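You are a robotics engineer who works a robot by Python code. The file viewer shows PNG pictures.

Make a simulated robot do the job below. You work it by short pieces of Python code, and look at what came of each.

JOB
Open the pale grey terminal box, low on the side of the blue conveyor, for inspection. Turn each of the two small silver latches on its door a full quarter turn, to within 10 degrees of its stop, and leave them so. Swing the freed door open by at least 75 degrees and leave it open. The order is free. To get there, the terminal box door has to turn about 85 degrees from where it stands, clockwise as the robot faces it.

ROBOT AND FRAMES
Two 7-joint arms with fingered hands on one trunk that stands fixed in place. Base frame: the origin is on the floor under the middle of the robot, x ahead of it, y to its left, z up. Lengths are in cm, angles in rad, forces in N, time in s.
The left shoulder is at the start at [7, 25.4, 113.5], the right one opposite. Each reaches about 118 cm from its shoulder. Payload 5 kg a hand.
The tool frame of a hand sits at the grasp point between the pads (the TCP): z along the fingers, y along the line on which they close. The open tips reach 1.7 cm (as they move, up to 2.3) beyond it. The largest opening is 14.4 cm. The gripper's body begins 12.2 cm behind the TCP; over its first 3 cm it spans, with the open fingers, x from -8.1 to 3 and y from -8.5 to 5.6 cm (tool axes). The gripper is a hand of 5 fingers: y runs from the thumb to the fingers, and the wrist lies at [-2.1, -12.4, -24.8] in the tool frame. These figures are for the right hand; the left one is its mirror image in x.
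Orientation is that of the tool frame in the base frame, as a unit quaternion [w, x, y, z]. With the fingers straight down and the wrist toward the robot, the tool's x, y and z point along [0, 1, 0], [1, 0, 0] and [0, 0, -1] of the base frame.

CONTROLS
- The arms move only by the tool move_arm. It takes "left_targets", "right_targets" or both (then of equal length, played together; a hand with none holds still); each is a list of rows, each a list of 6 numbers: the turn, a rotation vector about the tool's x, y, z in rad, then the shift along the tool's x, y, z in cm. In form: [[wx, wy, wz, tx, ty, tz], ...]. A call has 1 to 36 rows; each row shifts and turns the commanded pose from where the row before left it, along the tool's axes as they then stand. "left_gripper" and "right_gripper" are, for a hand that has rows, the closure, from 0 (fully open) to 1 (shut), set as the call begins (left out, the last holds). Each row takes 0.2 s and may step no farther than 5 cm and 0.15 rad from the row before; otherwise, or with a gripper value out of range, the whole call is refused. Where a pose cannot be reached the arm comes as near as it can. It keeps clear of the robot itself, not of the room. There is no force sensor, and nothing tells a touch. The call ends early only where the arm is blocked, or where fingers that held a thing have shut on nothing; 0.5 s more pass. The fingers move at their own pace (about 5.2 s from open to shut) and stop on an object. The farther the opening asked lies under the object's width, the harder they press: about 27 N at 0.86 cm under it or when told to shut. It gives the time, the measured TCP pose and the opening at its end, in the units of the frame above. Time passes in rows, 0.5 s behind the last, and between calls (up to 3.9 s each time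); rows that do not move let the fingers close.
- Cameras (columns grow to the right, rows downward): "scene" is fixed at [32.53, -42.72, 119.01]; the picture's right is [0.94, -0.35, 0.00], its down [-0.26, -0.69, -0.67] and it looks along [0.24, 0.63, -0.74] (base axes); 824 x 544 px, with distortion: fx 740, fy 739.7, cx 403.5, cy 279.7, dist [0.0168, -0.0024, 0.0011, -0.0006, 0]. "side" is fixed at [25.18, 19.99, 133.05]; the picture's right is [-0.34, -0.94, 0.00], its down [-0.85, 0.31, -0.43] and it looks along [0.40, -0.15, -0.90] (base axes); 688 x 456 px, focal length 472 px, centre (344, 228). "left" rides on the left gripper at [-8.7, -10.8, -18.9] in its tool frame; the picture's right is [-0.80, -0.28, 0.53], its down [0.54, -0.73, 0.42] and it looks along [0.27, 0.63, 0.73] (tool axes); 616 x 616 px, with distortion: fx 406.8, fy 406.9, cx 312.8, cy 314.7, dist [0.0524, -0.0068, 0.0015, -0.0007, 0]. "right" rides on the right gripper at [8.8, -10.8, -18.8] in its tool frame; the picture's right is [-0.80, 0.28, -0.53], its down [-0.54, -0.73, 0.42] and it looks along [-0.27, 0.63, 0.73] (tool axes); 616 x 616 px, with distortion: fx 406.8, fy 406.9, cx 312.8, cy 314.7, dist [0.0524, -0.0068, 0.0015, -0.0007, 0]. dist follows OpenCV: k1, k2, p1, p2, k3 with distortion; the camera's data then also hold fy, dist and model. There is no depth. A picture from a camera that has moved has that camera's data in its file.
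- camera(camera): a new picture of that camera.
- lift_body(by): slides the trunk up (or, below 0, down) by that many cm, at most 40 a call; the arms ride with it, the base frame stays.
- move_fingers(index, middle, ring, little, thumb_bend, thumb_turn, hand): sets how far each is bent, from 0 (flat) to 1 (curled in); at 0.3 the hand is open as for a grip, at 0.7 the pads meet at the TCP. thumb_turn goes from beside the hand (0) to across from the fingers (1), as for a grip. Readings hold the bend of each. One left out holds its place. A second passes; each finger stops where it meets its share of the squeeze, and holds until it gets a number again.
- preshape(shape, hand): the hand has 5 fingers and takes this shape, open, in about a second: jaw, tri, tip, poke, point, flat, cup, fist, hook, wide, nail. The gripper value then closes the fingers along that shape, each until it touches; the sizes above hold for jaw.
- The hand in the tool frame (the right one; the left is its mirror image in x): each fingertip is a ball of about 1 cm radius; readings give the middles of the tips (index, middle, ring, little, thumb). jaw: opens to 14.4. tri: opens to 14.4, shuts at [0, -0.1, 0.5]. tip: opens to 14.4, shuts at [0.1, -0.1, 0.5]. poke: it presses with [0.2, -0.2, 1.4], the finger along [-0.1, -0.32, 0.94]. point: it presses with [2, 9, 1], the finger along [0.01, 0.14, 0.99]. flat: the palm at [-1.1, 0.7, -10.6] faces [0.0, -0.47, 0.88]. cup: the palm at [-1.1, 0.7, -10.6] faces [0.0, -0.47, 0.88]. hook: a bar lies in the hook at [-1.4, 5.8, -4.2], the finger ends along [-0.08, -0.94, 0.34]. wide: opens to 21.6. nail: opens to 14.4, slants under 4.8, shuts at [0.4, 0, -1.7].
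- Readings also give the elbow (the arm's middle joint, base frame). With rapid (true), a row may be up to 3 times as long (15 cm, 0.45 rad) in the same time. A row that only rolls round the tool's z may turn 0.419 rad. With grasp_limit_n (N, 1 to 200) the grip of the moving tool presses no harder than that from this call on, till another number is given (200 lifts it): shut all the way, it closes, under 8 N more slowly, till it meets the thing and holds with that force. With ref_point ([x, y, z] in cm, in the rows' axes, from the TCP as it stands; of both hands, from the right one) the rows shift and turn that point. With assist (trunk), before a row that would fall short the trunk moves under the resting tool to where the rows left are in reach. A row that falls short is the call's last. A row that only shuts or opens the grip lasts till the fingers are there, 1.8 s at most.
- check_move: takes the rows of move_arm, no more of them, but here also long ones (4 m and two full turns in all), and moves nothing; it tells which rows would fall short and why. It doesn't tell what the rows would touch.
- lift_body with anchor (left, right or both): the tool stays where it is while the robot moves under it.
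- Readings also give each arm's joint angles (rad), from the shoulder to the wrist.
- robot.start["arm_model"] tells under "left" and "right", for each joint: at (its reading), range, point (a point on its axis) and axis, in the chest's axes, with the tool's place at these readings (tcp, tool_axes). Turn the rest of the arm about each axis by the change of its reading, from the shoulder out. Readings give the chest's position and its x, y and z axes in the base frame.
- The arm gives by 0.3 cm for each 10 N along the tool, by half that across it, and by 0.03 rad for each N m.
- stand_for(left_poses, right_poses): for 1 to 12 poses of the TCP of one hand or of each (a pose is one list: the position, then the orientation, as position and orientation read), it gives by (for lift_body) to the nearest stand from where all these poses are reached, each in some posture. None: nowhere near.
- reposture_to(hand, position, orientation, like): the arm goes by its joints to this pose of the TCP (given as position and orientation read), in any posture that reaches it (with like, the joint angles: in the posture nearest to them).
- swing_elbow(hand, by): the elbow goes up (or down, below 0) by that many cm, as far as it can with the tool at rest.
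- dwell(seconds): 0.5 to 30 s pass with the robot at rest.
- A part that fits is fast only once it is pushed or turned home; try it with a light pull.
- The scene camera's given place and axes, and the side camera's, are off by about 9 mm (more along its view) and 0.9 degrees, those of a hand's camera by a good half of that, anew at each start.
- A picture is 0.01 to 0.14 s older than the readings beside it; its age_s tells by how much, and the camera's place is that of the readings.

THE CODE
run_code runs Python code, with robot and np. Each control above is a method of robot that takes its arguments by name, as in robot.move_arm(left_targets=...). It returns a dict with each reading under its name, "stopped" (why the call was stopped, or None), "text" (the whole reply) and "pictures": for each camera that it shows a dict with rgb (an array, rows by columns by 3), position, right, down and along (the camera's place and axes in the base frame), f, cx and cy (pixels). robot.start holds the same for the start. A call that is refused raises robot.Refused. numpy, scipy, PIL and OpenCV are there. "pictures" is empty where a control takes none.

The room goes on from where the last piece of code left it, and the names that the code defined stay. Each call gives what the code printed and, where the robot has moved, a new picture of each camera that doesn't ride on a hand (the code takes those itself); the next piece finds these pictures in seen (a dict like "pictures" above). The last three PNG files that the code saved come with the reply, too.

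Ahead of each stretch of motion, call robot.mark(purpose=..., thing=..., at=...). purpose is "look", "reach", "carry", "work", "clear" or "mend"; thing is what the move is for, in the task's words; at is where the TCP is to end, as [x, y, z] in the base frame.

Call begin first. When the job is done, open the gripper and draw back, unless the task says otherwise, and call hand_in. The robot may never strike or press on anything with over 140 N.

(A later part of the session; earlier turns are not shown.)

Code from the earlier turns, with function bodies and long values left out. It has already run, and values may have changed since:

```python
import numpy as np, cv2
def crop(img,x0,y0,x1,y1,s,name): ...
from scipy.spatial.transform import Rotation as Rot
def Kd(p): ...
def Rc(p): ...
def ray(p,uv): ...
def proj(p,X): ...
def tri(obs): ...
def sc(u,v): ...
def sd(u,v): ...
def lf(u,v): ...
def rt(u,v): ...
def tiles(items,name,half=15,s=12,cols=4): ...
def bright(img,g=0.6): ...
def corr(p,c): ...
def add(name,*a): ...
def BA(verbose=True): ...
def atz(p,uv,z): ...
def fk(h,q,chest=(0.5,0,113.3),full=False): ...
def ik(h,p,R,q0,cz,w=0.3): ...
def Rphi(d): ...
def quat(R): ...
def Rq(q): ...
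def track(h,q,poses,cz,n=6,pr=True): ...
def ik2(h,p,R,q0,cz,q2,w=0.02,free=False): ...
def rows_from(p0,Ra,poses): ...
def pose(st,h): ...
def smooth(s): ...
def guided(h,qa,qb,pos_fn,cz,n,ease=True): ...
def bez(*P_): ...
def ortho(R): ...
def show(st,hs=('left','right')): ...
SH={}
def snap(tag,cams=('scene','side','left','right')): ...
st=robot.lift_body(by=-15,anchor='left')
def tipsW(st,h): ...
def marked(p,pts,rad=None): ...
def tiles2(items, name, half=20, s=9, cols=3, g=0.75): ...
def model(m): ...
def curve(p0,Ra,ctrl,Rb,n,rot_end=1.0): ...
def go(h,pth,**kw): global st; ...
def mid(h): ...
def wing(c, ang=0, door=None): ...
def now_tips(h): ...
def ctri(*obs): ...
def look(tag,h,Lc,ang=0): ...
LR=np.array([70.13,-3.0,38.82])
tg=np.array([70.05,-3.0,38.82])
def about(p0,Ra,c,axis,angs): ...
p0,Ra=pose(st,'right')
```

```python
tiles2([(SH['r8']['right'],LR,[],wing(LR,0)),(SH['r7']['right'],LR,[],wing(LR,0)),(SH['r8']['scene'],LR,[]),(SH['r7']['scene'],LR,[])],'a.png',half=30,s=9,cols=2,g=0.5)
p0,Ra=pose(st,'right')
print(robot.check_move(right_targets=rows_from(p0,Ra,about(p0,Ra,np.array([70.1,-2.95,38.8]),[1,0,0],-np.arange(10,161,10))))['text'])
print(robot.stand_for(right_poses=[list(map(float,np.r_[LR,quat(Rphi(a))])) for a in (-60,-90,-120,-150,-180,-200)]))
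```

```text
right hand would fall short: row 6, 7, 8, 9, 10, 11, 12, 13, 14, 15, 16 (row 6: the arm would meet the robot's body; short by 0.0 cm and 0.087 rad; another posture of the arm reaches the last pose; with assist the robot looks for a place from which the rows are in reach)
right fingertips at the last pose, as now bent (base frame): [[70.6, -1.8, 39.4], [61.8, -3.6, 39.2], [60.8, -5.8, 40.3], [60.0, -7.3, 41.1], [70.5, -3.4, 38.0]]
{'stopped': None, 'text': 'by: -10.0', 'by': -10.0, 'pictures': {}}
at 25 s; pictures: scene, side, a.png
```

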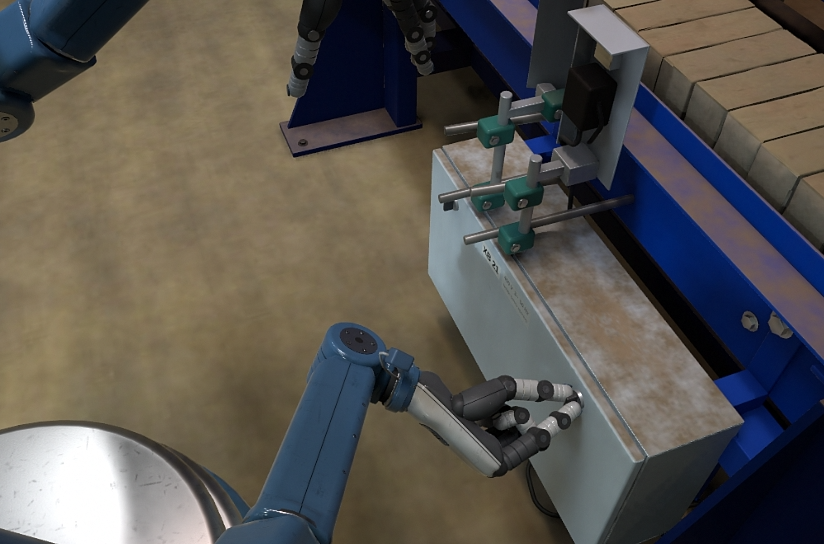

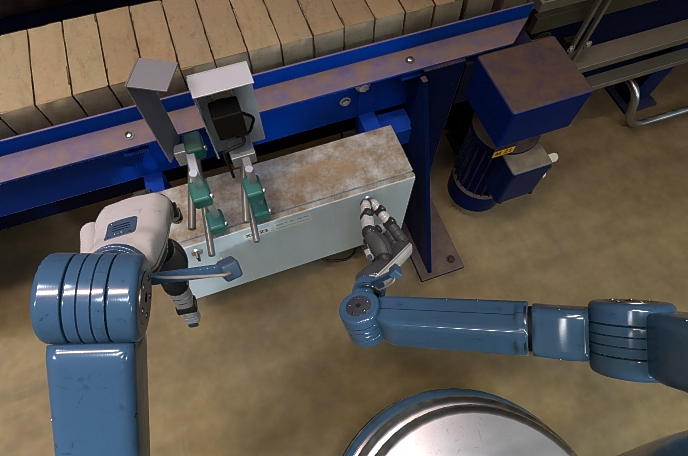

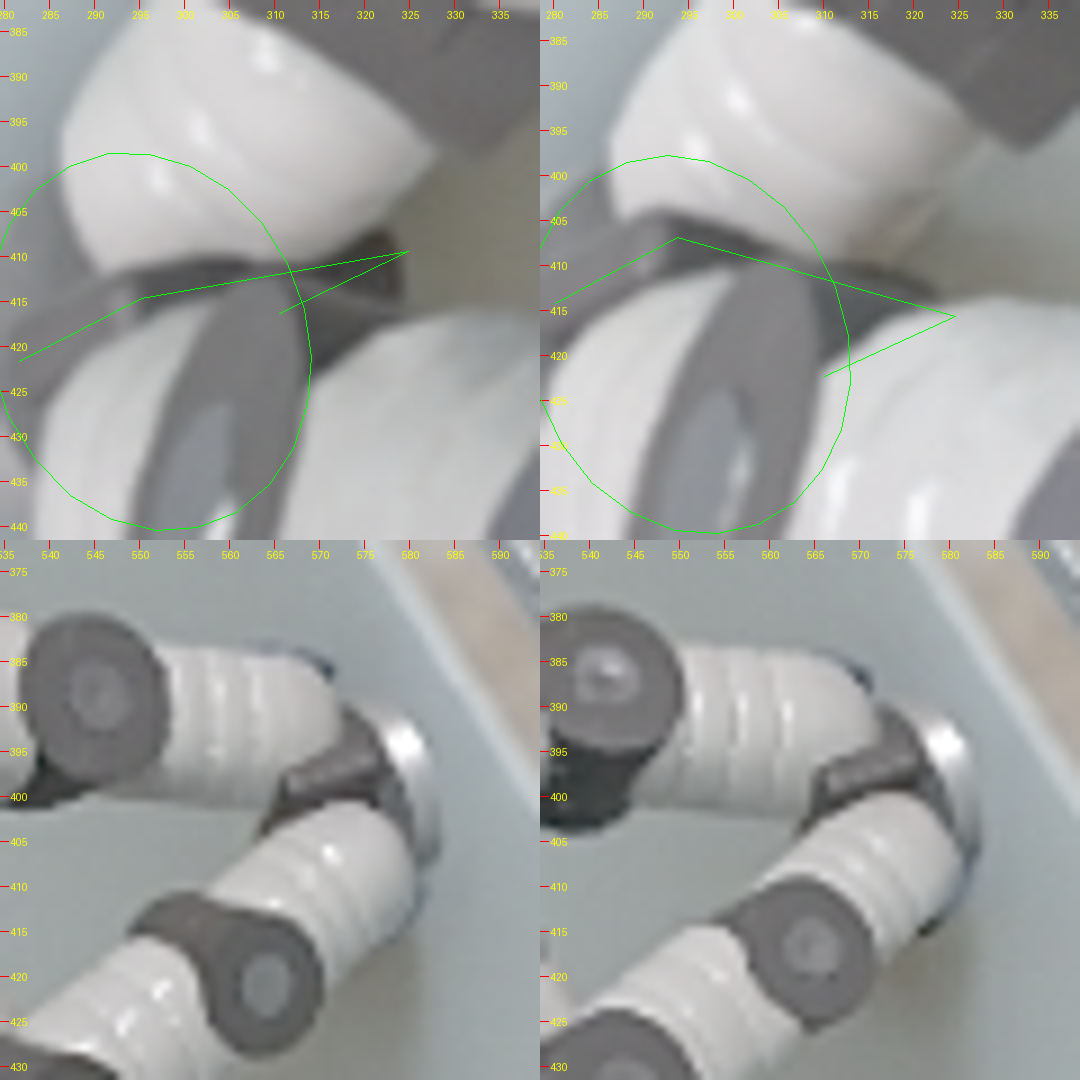

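```python
p0,Ra=pose(st,'right')
go('right',about(p0,Ra,np.array([70.1,-2.95,38.82]),[1,0,0],np.linspace(0,18,5)[1:]))
d=look('r9','right',LR,0)
```

```text
t 26.0 stopped None chest [0.32, 0.08, 106.51]
right [69.99 -3.14 38.81] z [ 1.    -0.011  0.001] y [-0.006 -0.582 -0.813] gap 0.01 
  q [0.344, 0.14, -1.194, 1.264, 2.429, 1.356, 1.051] elbow [24.2, -28.76, 62.96] 
  bend [0.69, 1.0, 1.0, 1.0, 0.68, 1.0] tips [[0.31, 0.61, 0.5], [-1.16, -0.34, -8.27], [-3.54, -0.59, -9.28], [-5.27, -0.67, -10.14], [-0.72, -1.42, 0.26]]
["right joints allow a turn about the tool's z of: [3.142, -1.047]"]
tips [[70.48 -3.75 38.49]
 [70.27 -1.73 39.55]] mid [70.37 -2.74 39.02] line deg -62.5
at 26 s; pictures: scene, side, a.png, b.png
```

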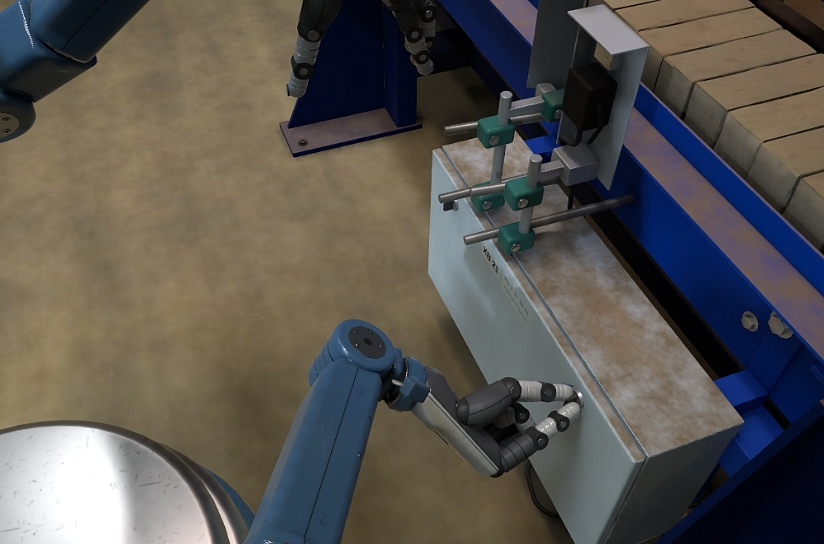

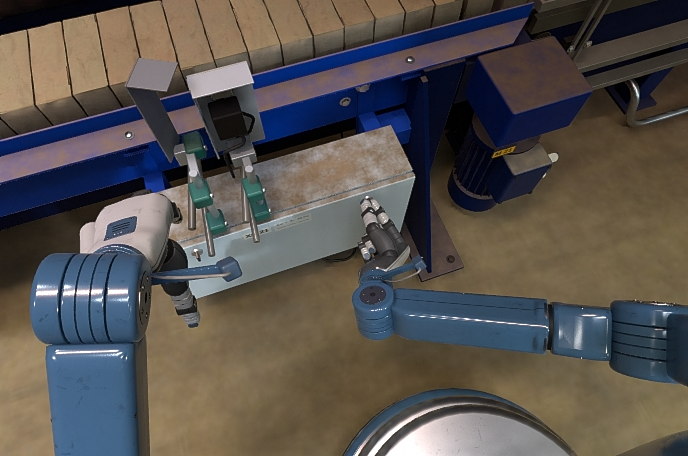

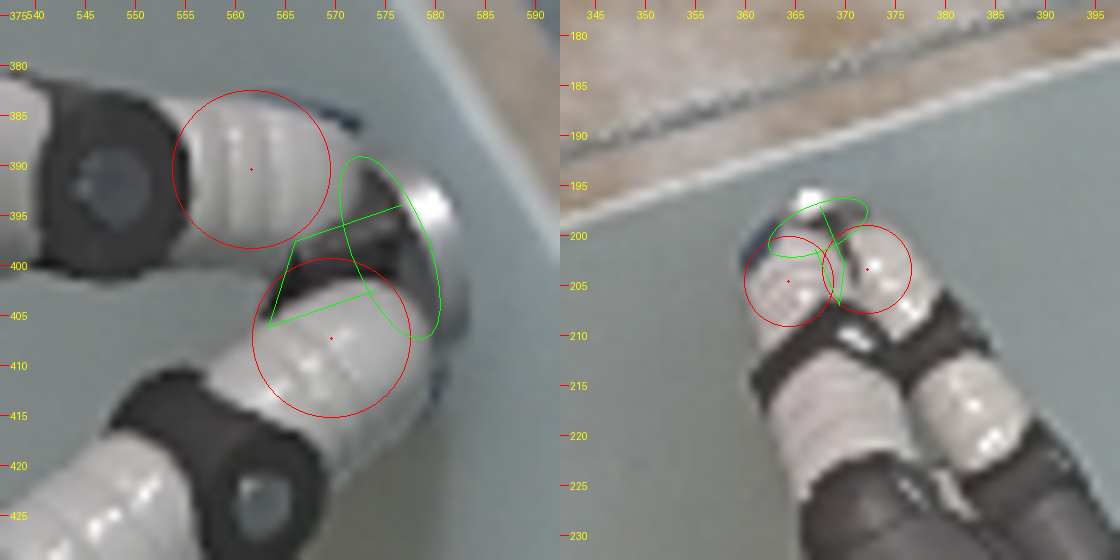

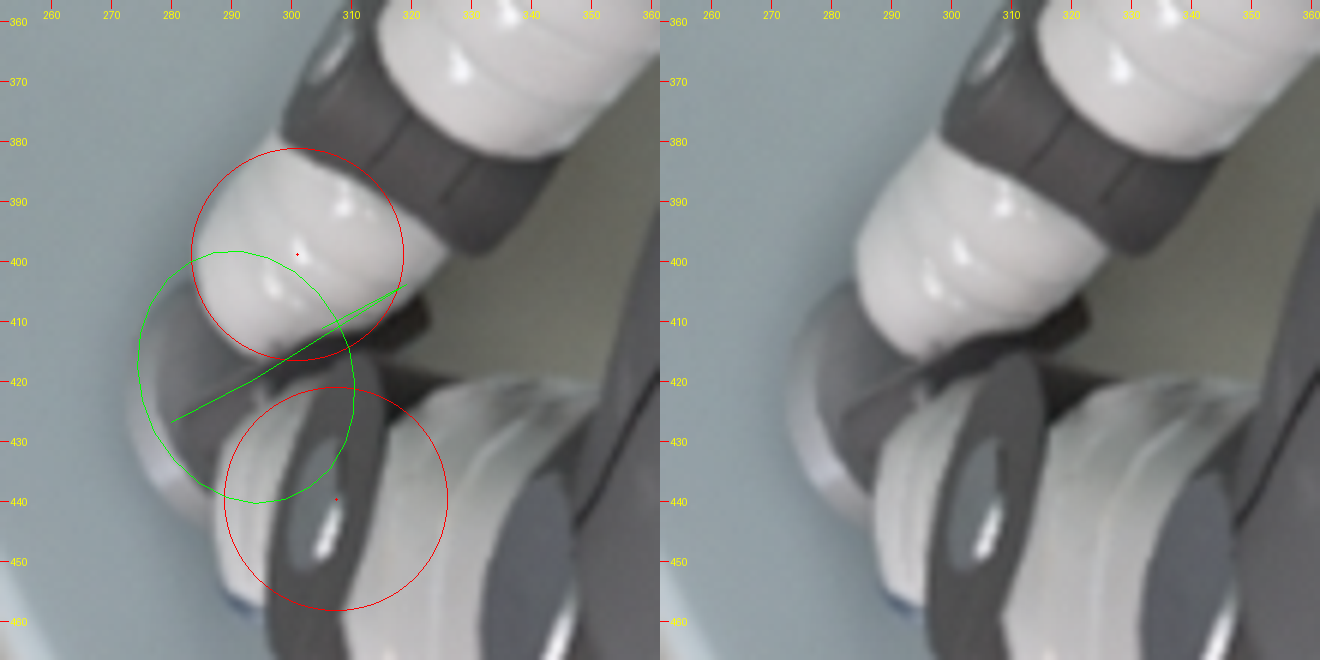

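```python
p0,Ra=pose(st,'right')
pth=about(p0,Ra,np.array([70.1,-2.95,38.82]),[1,0,0],np.linspace(0,14,4)[1:])
pth=[(p+np.array([0.12,-0.05,-0.1])*(i+1)/3,R) for i,(p,R) in enumerate(pth)]
go('right',pth)
d=look('r10','right',LR,0)
tiles2([(SH[t][c],LR,[]) for c in ('right','scene') for t in ('r8','r9','r10')],'c.png',half=25,s=9,cols=3,g=0.5)
```

```text
t 27.1 stopped None chest [0.34, 0.05, 106.5]
right [70.2  -3.21 38.39] z [ 1.   -0.01 -0.01] y [-0.013 -0.373 -0.928] gap 0.01 
  q [0.309, 0.19, -1.133, 1.358, 2.501, 1.222, 1.154] elbow [22.68, -31.24, 62.99] 
  bend [0.7, 1.0, 1.0, 1.0, 0.68, 1.0] tips [[0.42, 0.29, 0.5], [-1.16, -0.34, -8.27], [-3.54, -0.59, -9.28], [-5.27, -0.67, -10.14], [-1.36, -1.19, 0.21]]
["right joints allow a turn about the tool's z of: [2.967, -1.396]"]
tips [[70.69 -3.71 38.27]
 [70.43 -1.51 38.98]] mid [70.56 -2.61 38.63] line deg -72.1
at 27 s; pictures: scene, side, a.png, b.png, c.png
```

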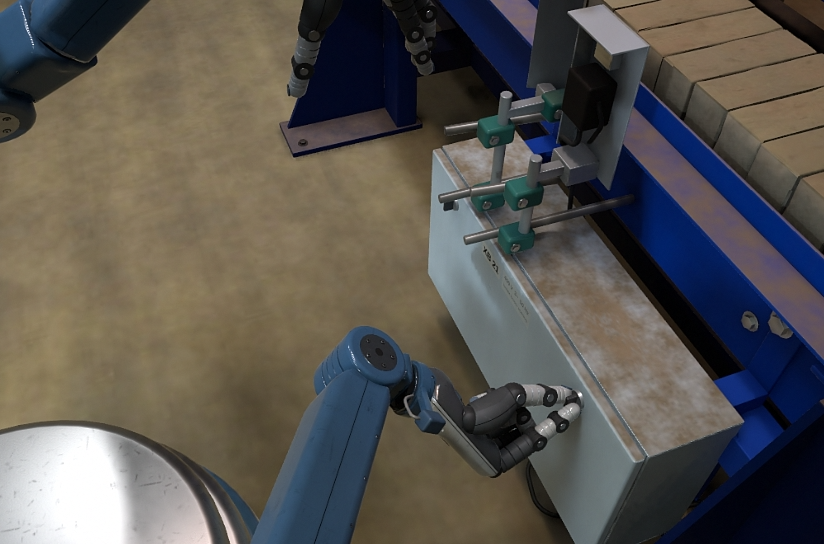

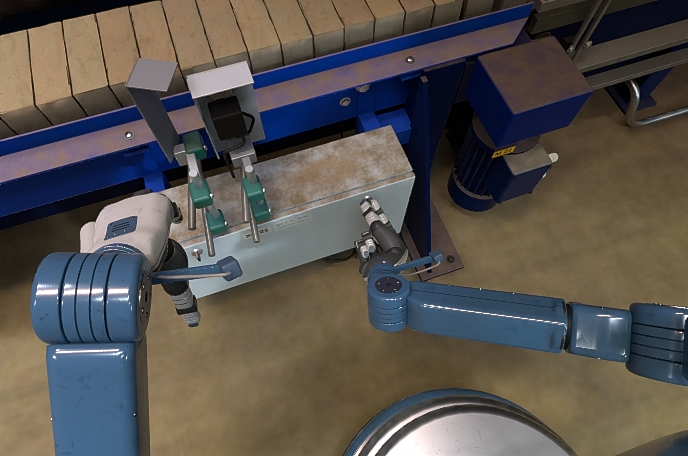

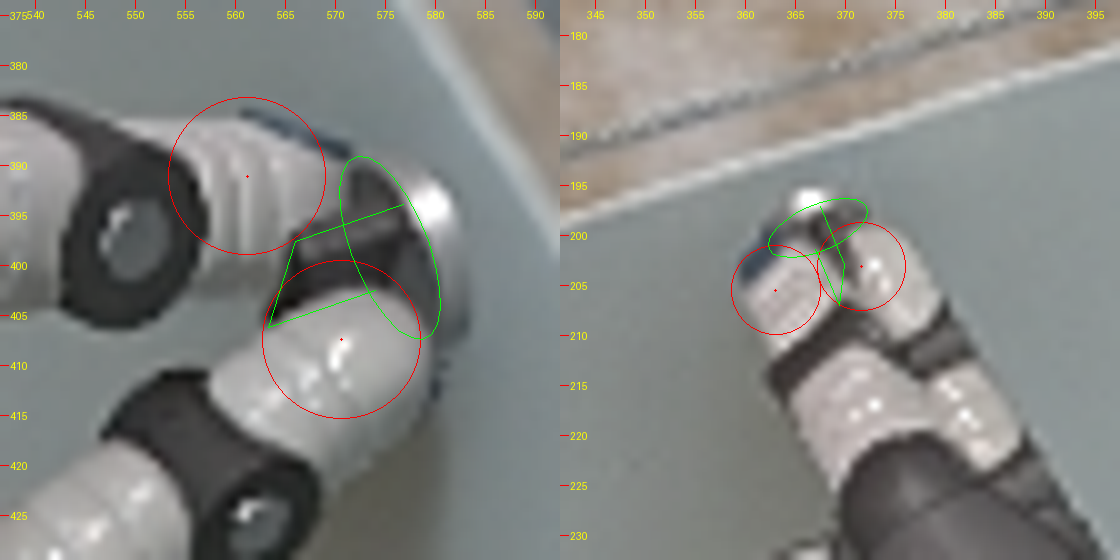

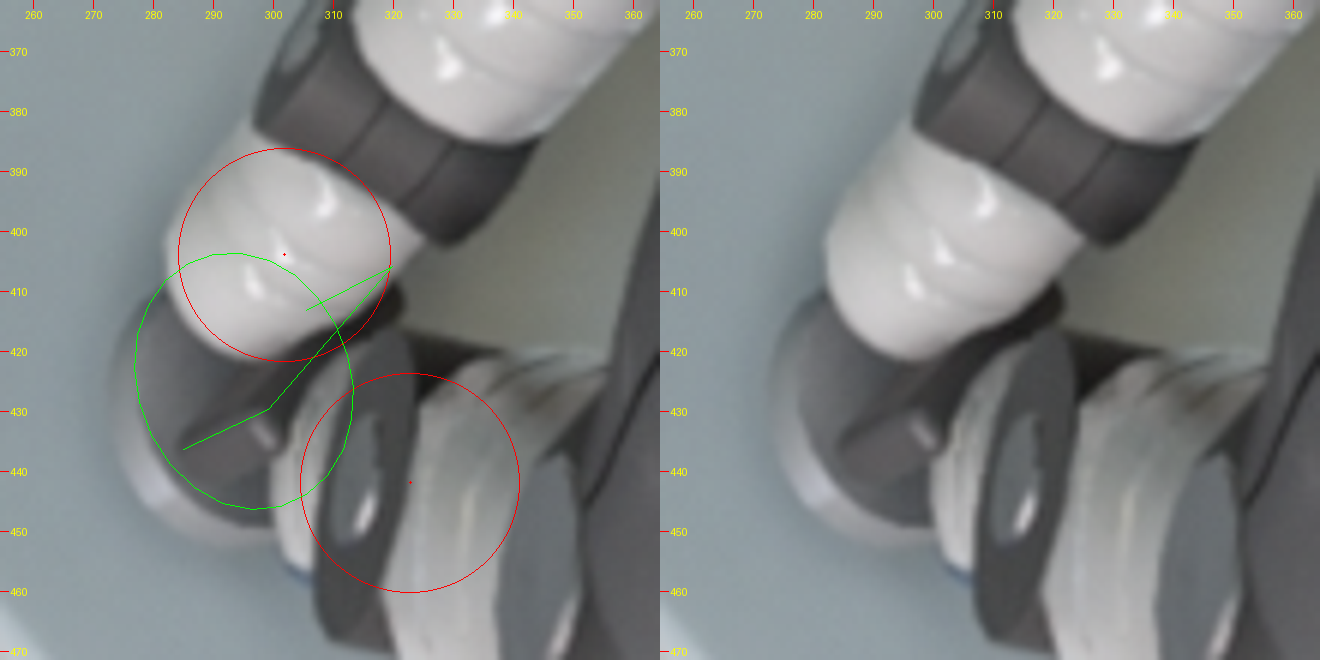

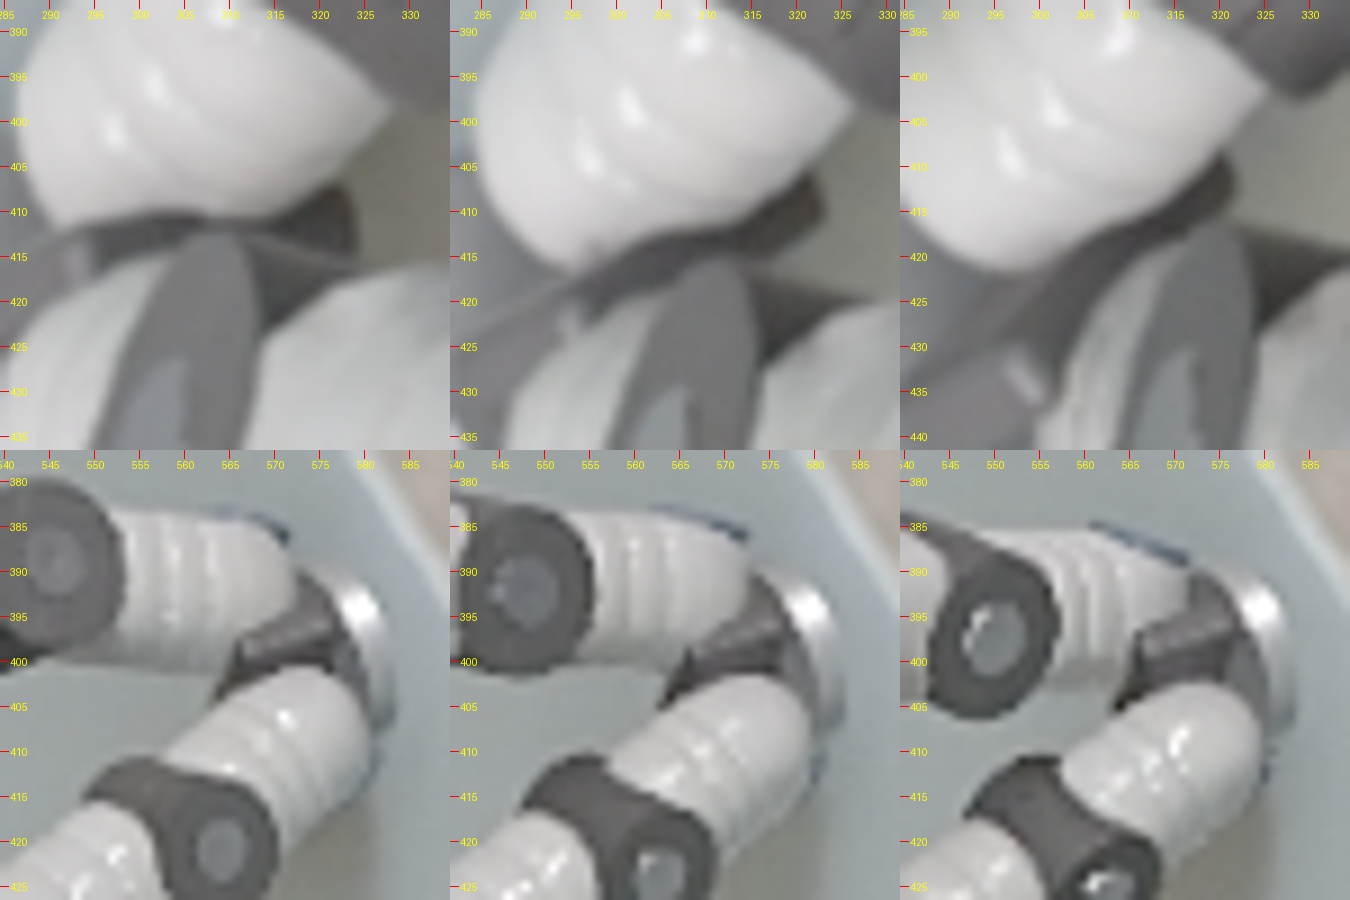

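```python
p0,Ra=pose(st,'right')
def phi(R): return np.degrees(np.arctan2(R[1,1],-R[2,1]))
f0=phi(Ra); print(f0)
pb=np.array([69.2,-3.0,38.8])
pth=[(p0+[-0.1,0,0],Ra),(p0+[-0.4,0.05,0.1],Ra),(p0+[-0.7,0.1,0.25],Ra),(pb,Rphi(f0+3))]+[(pb,Rphi(f0+3+(90-f0-3)*(0.5*s+0.5*smooth(s)))) for s in np.linspace(0,1,18)[1:]]
ext=[(np.array([70.05,-3,39.2]),Rphi(a)) for a in (90,60,30,0,-30)]
t=robot.check_move(right_targets=rows_from(p0,Ra,pth+ext))['text']; print(t)
if t.startswith('every'):
    robot.mark(purpose='mend',thing='right silver latch',at=list(map(float,pb)))
    go('right',pth,right_gripper=0.78)
    d=look('r11','right',LR,0)
```

```text
-21.898745057129172
every row is in reach
right fingertips at the last pose, as now bent (base frame): [[70.5, -3.2, 39.3], [61.7, -1.6, 39.0], [60.7, 0.7, 38.0], [59.9, 2.2, 37.3], [70.2, -1.0, 39.7]]
t 32.4 stopped None chest [0.29, 0.06, 106.53]
right [69.31 -2.77 38.88] z [1.    0.014 0.004] y [-0.014  1.     0.011] gap 3.34 
  q [-0.045, 0.126, -0.415, 1.288, 2.606, -0.471, 2.166] elbow [8.11, -29.65, 60.05] 
  bend [0.61, 0.93, 0.95, 0.96, 0.61, 1.0] tips [[0.27, 2.59, 0.62], [-1.42, -0.44, -6.71], [-3.6, -1.0, -7.86], [-5.17, -1.18, -8.79], [0.12, -2.78, 0.35]]
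["right joints allow a turn about the tool's z of: [1.047, -3.491]"]
tips [[69.89 -0.17 38.64]
 [69.7  -5.54 38.73]] mid [69.8  -2.86 38.69] line deg 89.1
at 32 s; pictures: scene, side, a.png, b.png
```

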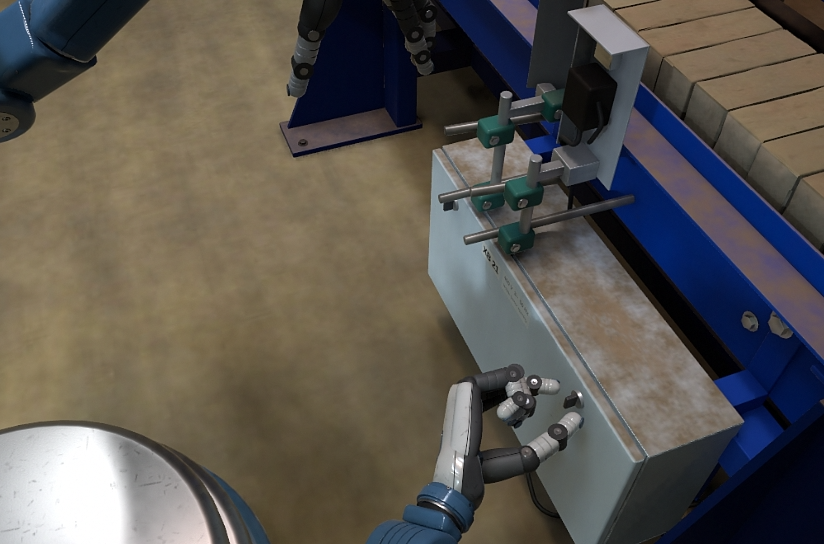

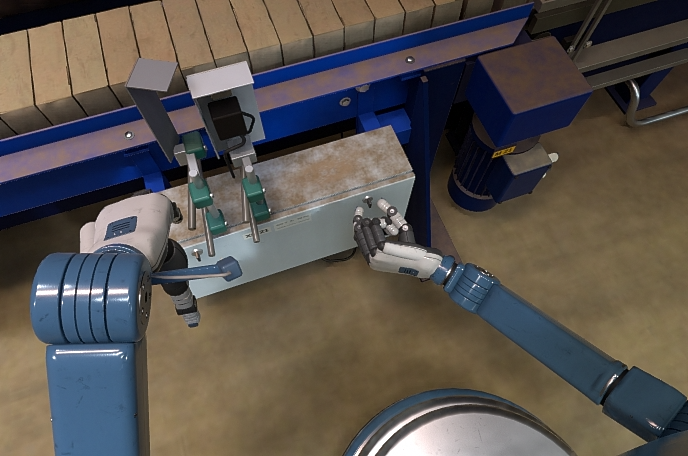

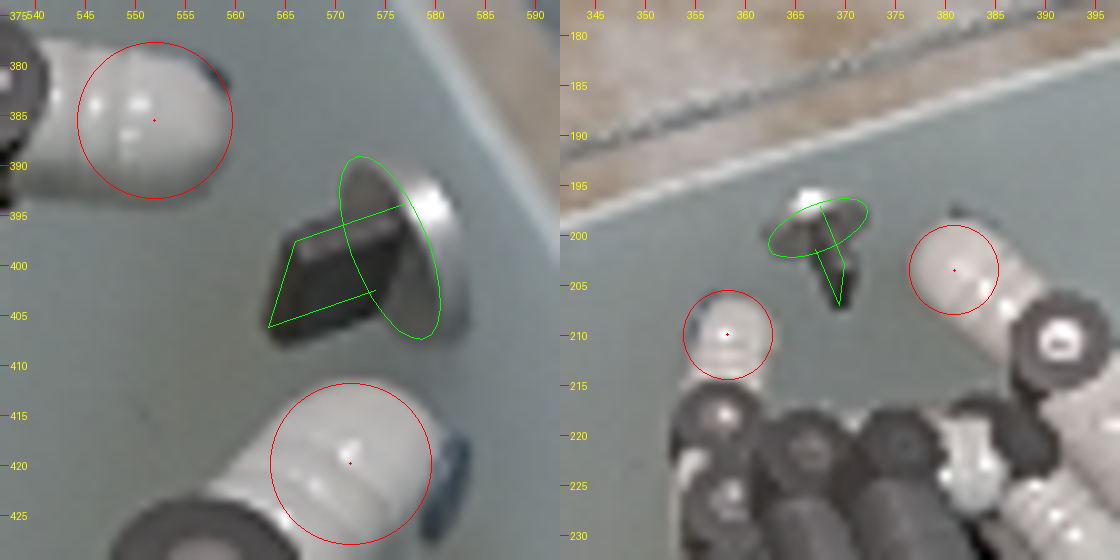

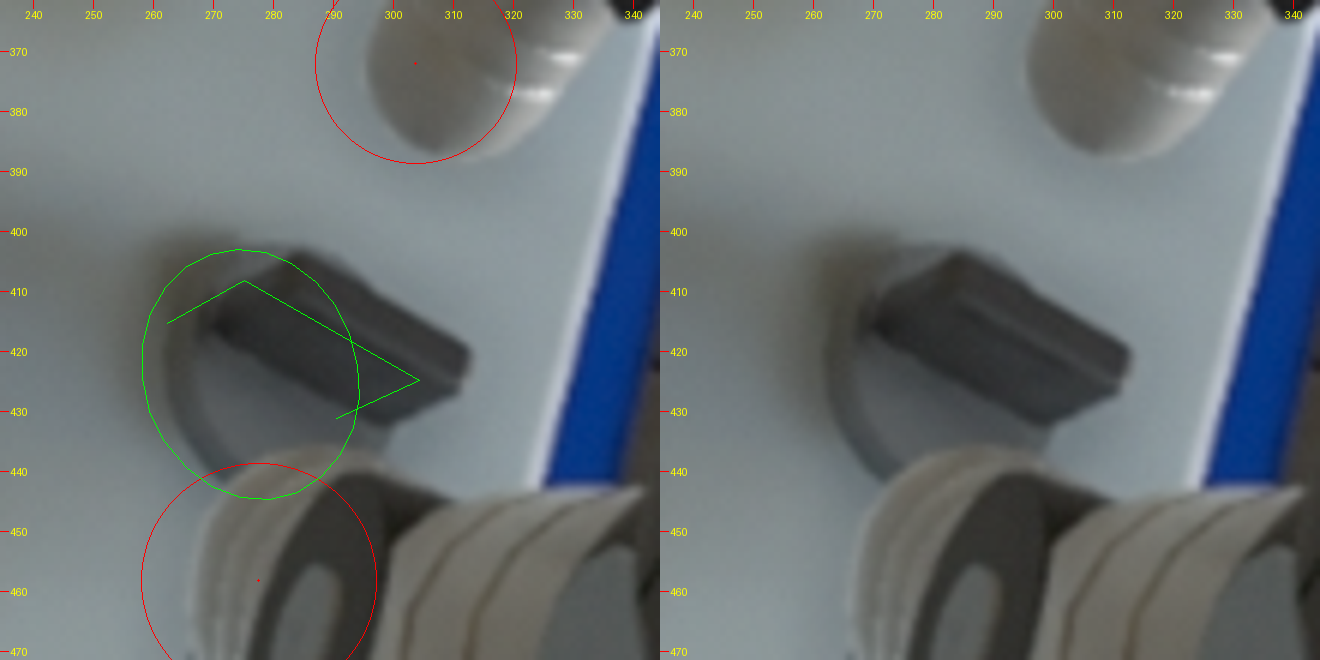

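```python
p0,Ra=pose(st,'right'); tg=np.array([70.05,-3.0,38.95]); Rg=Rphi(90)
robot.mark(purpose='reach',thing='right silver latch',at=list(map(float,tg)))
go('right',curve(p0,Ra,[tg],Rg,2)+[(tg,Rg)]*4,right_gripper=1.0)
d=look('r12','right',LR,0)
```

```text
t 34.2 stopped None chest [0.28, 0.08, 106.54]
right [69.96 -2.95 39.06] z [1. 0. 0.] y [0. 1. 0.] gap 0.2 
  q [-0.037, 0.122, -0.412, 1.29, 2.601, -0.45, 2.168] elbow [8.48, -29.89, 60.04] 
  bend [0.7, 0.95, 0.96, 0.98, 0.71, 1.0] tips [[1.35, 0.87, 0.55], [-1.5, -0.5, -7.12], [-3.5, -1.01, -8.09], [-5.11, -1.1, -9.07], [0.0, -1.01, 0.48]]
["right joints allow a turn about the tool's z of: [1.047, -3.316]"]
tips [[70.51 -2.08 37.71]
 [70.44 -3.96 39.06]] mid [70.47 -3.02 38.39] line deg 54.3
at 34 s; pictures: scene, side, a.png, b.png
```

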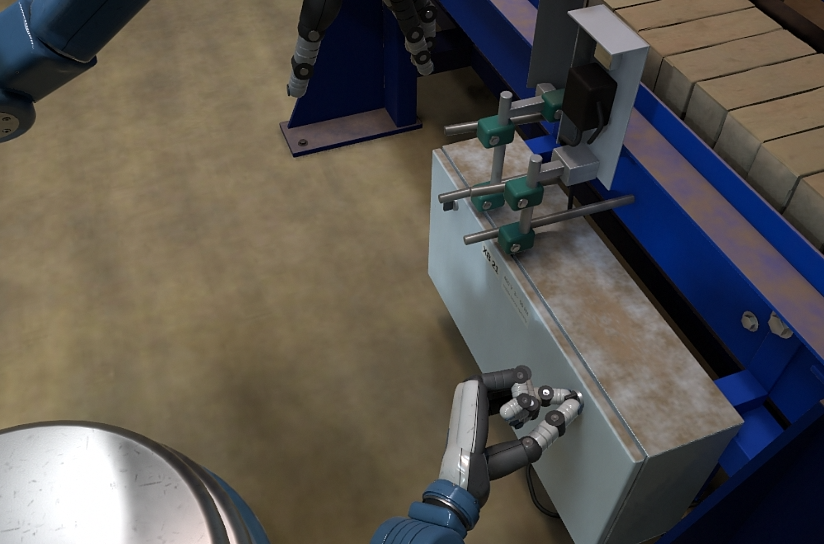

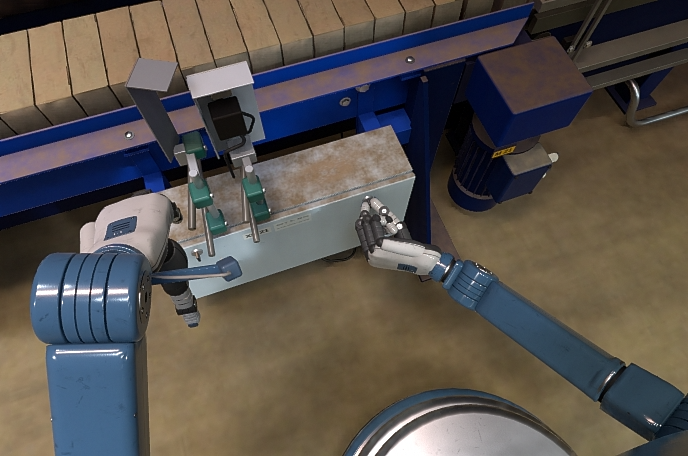

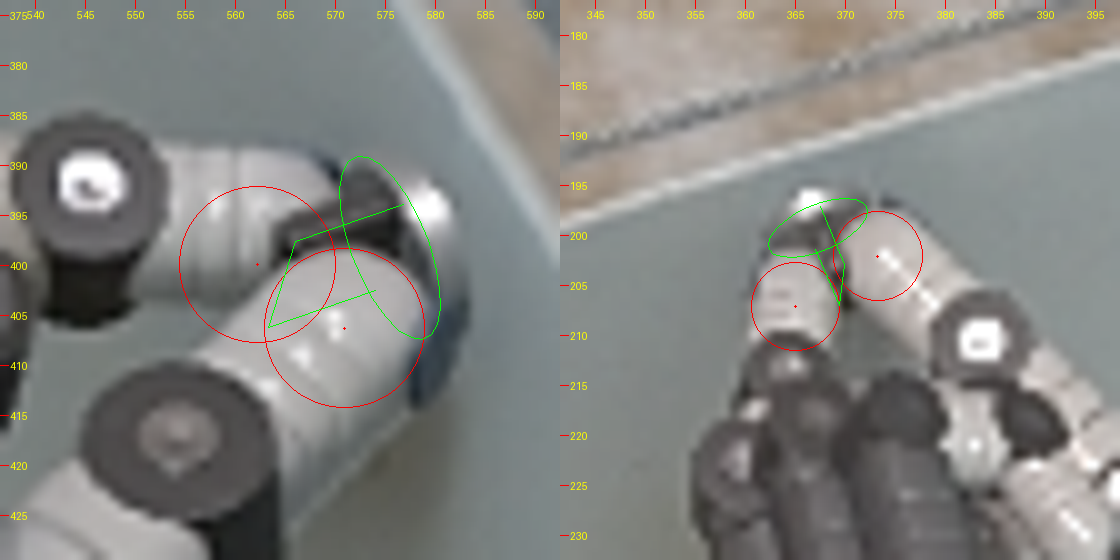

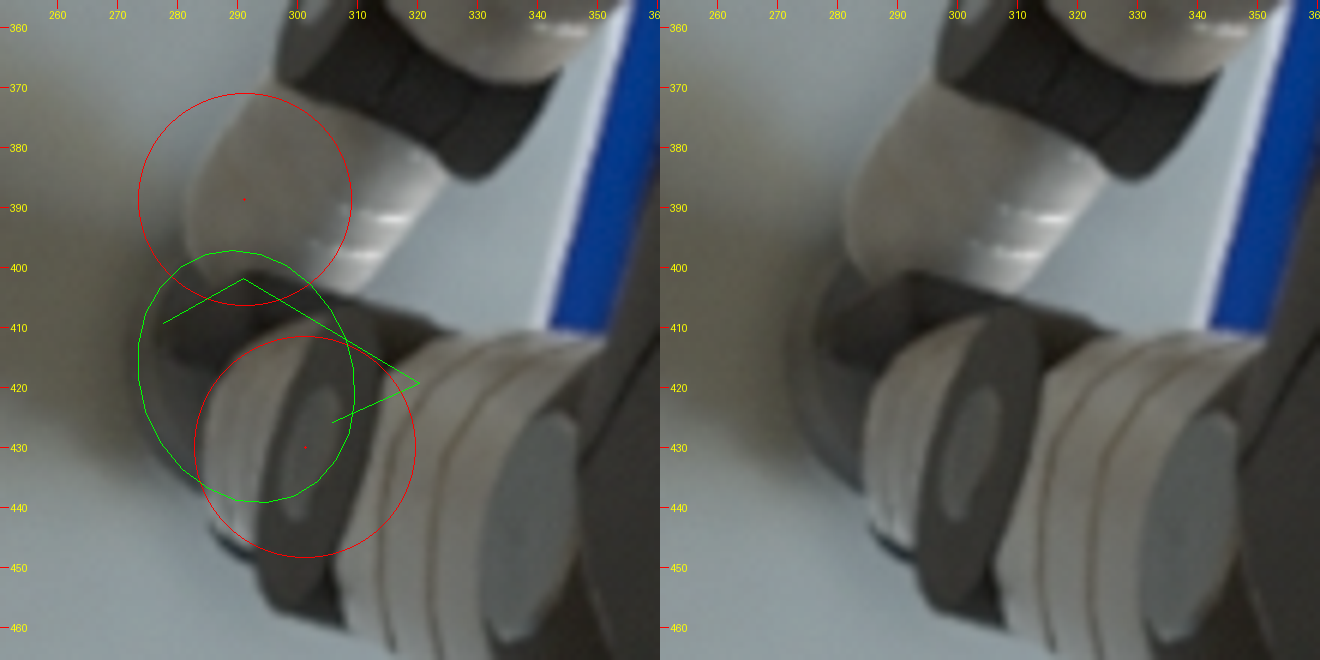

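```python
print(now_tips('right')[[0,4]])
d=look('r12b','right',LR,-20)
```

```text
[[70.5 -1.9 38.9]
 [70.3 -3.9 39.3]]
tips [[70.51 -2.08 37.71]
 [70.44 -3.96 39.06]] mid [70.47 -3.02 38.39] line deg 54.3
at 34 s; pictures: scene, side, a.png, b.png
```

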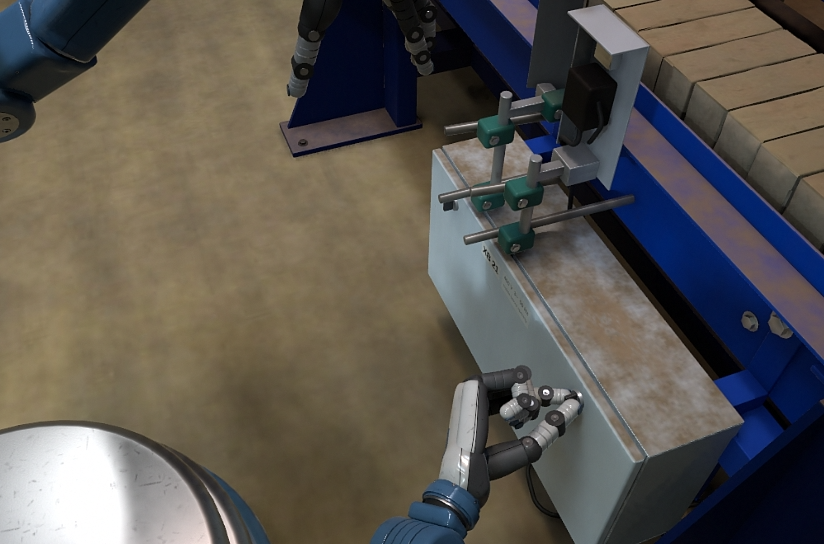

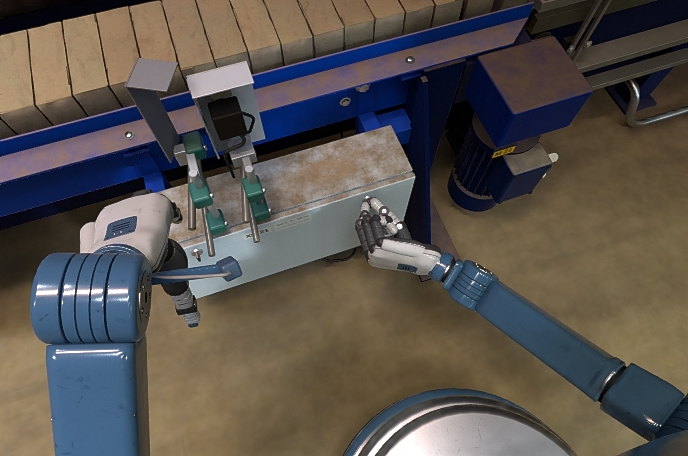

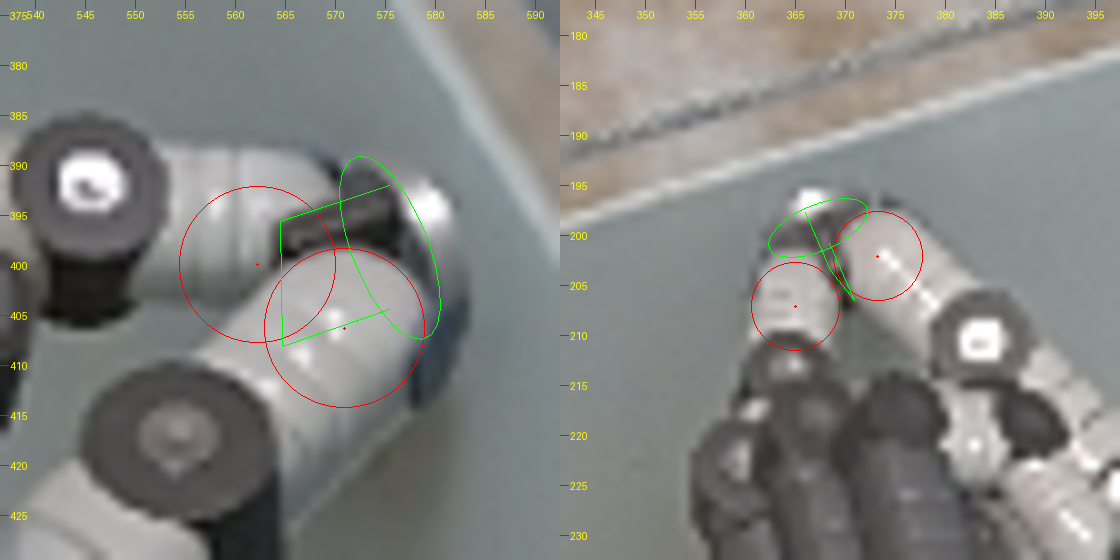

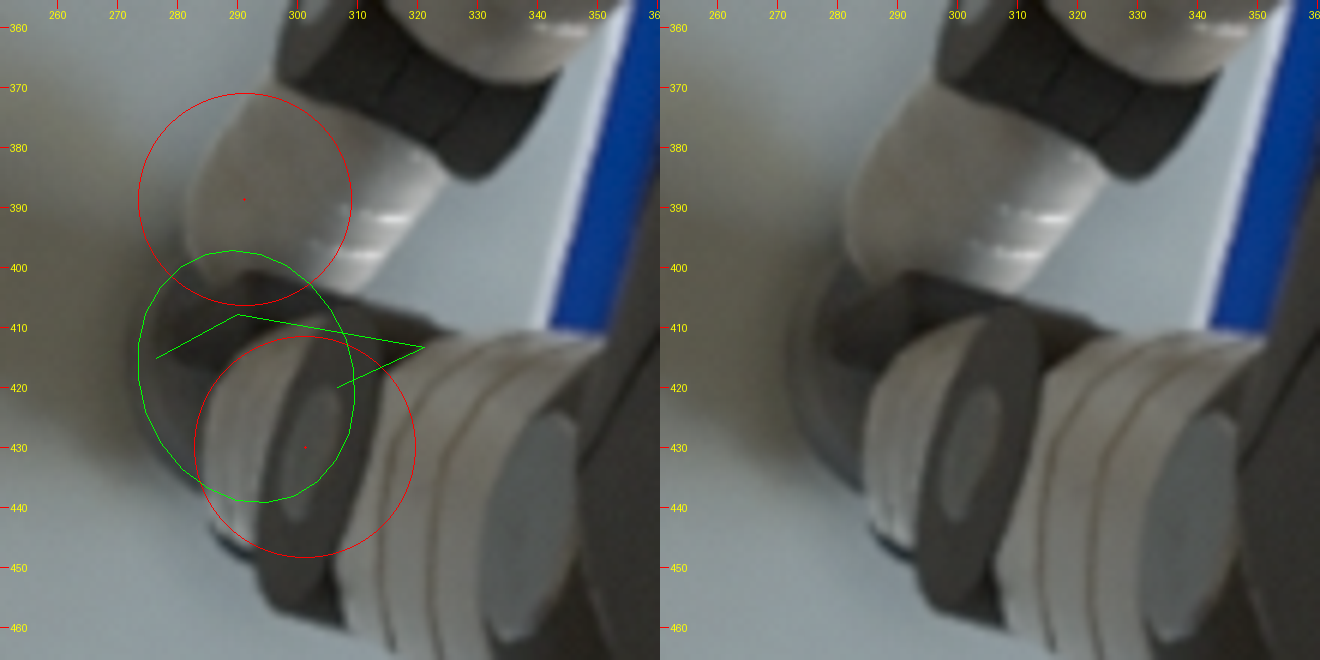

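```python
p0,Ra=pose(st,'right')
s_=np.linspace(0,1,15)[1:]
pth=about(p0,Ra,np.array([70.1,-3.0,38.85]),[1,0,0],-90*(0.5*s_+0.5*smooth(s_)))
robot.mark(purpose='work',thing='right silver latch',at=list(map(float,pth[-1][0])))
go('right',pth)
d=look('r13','right',LR,-90)
```

```text
t 37.4 stopped None chest [0.33, 0.13, 106.7]
right [70.01 -2.74 38.74] z [1.    0.003 0.001] y [ 0.001  0.005 -1.   ] gap 0.0 
  q [0.36, 0.314, -1.216, 1.477, 2.639, 1.033, 1.471] elbow [24.29, -36.68, 64.16] 
  bend [0.69, 1.0, 1.0, 1.0, 0.7, 1.0] tips [[0.15, 0.94, 0.63], [-1.18, -0.3, -8.26], [-3.56, -0.63, -9.33], [-5.14, -0.85, -10.02], [-0.15, -1.15, 0.44]]
["right joints allow a turn about the tool's z of: [2.443, -1.745]"]
tips [[70.64 -2.88 37.8 ]
 [70.45 -2.59 39.89]] mid [70.54 -2.74 38.85] line deg -7.9
at 37 s; pictures: scene, side, a.png, b.png
```

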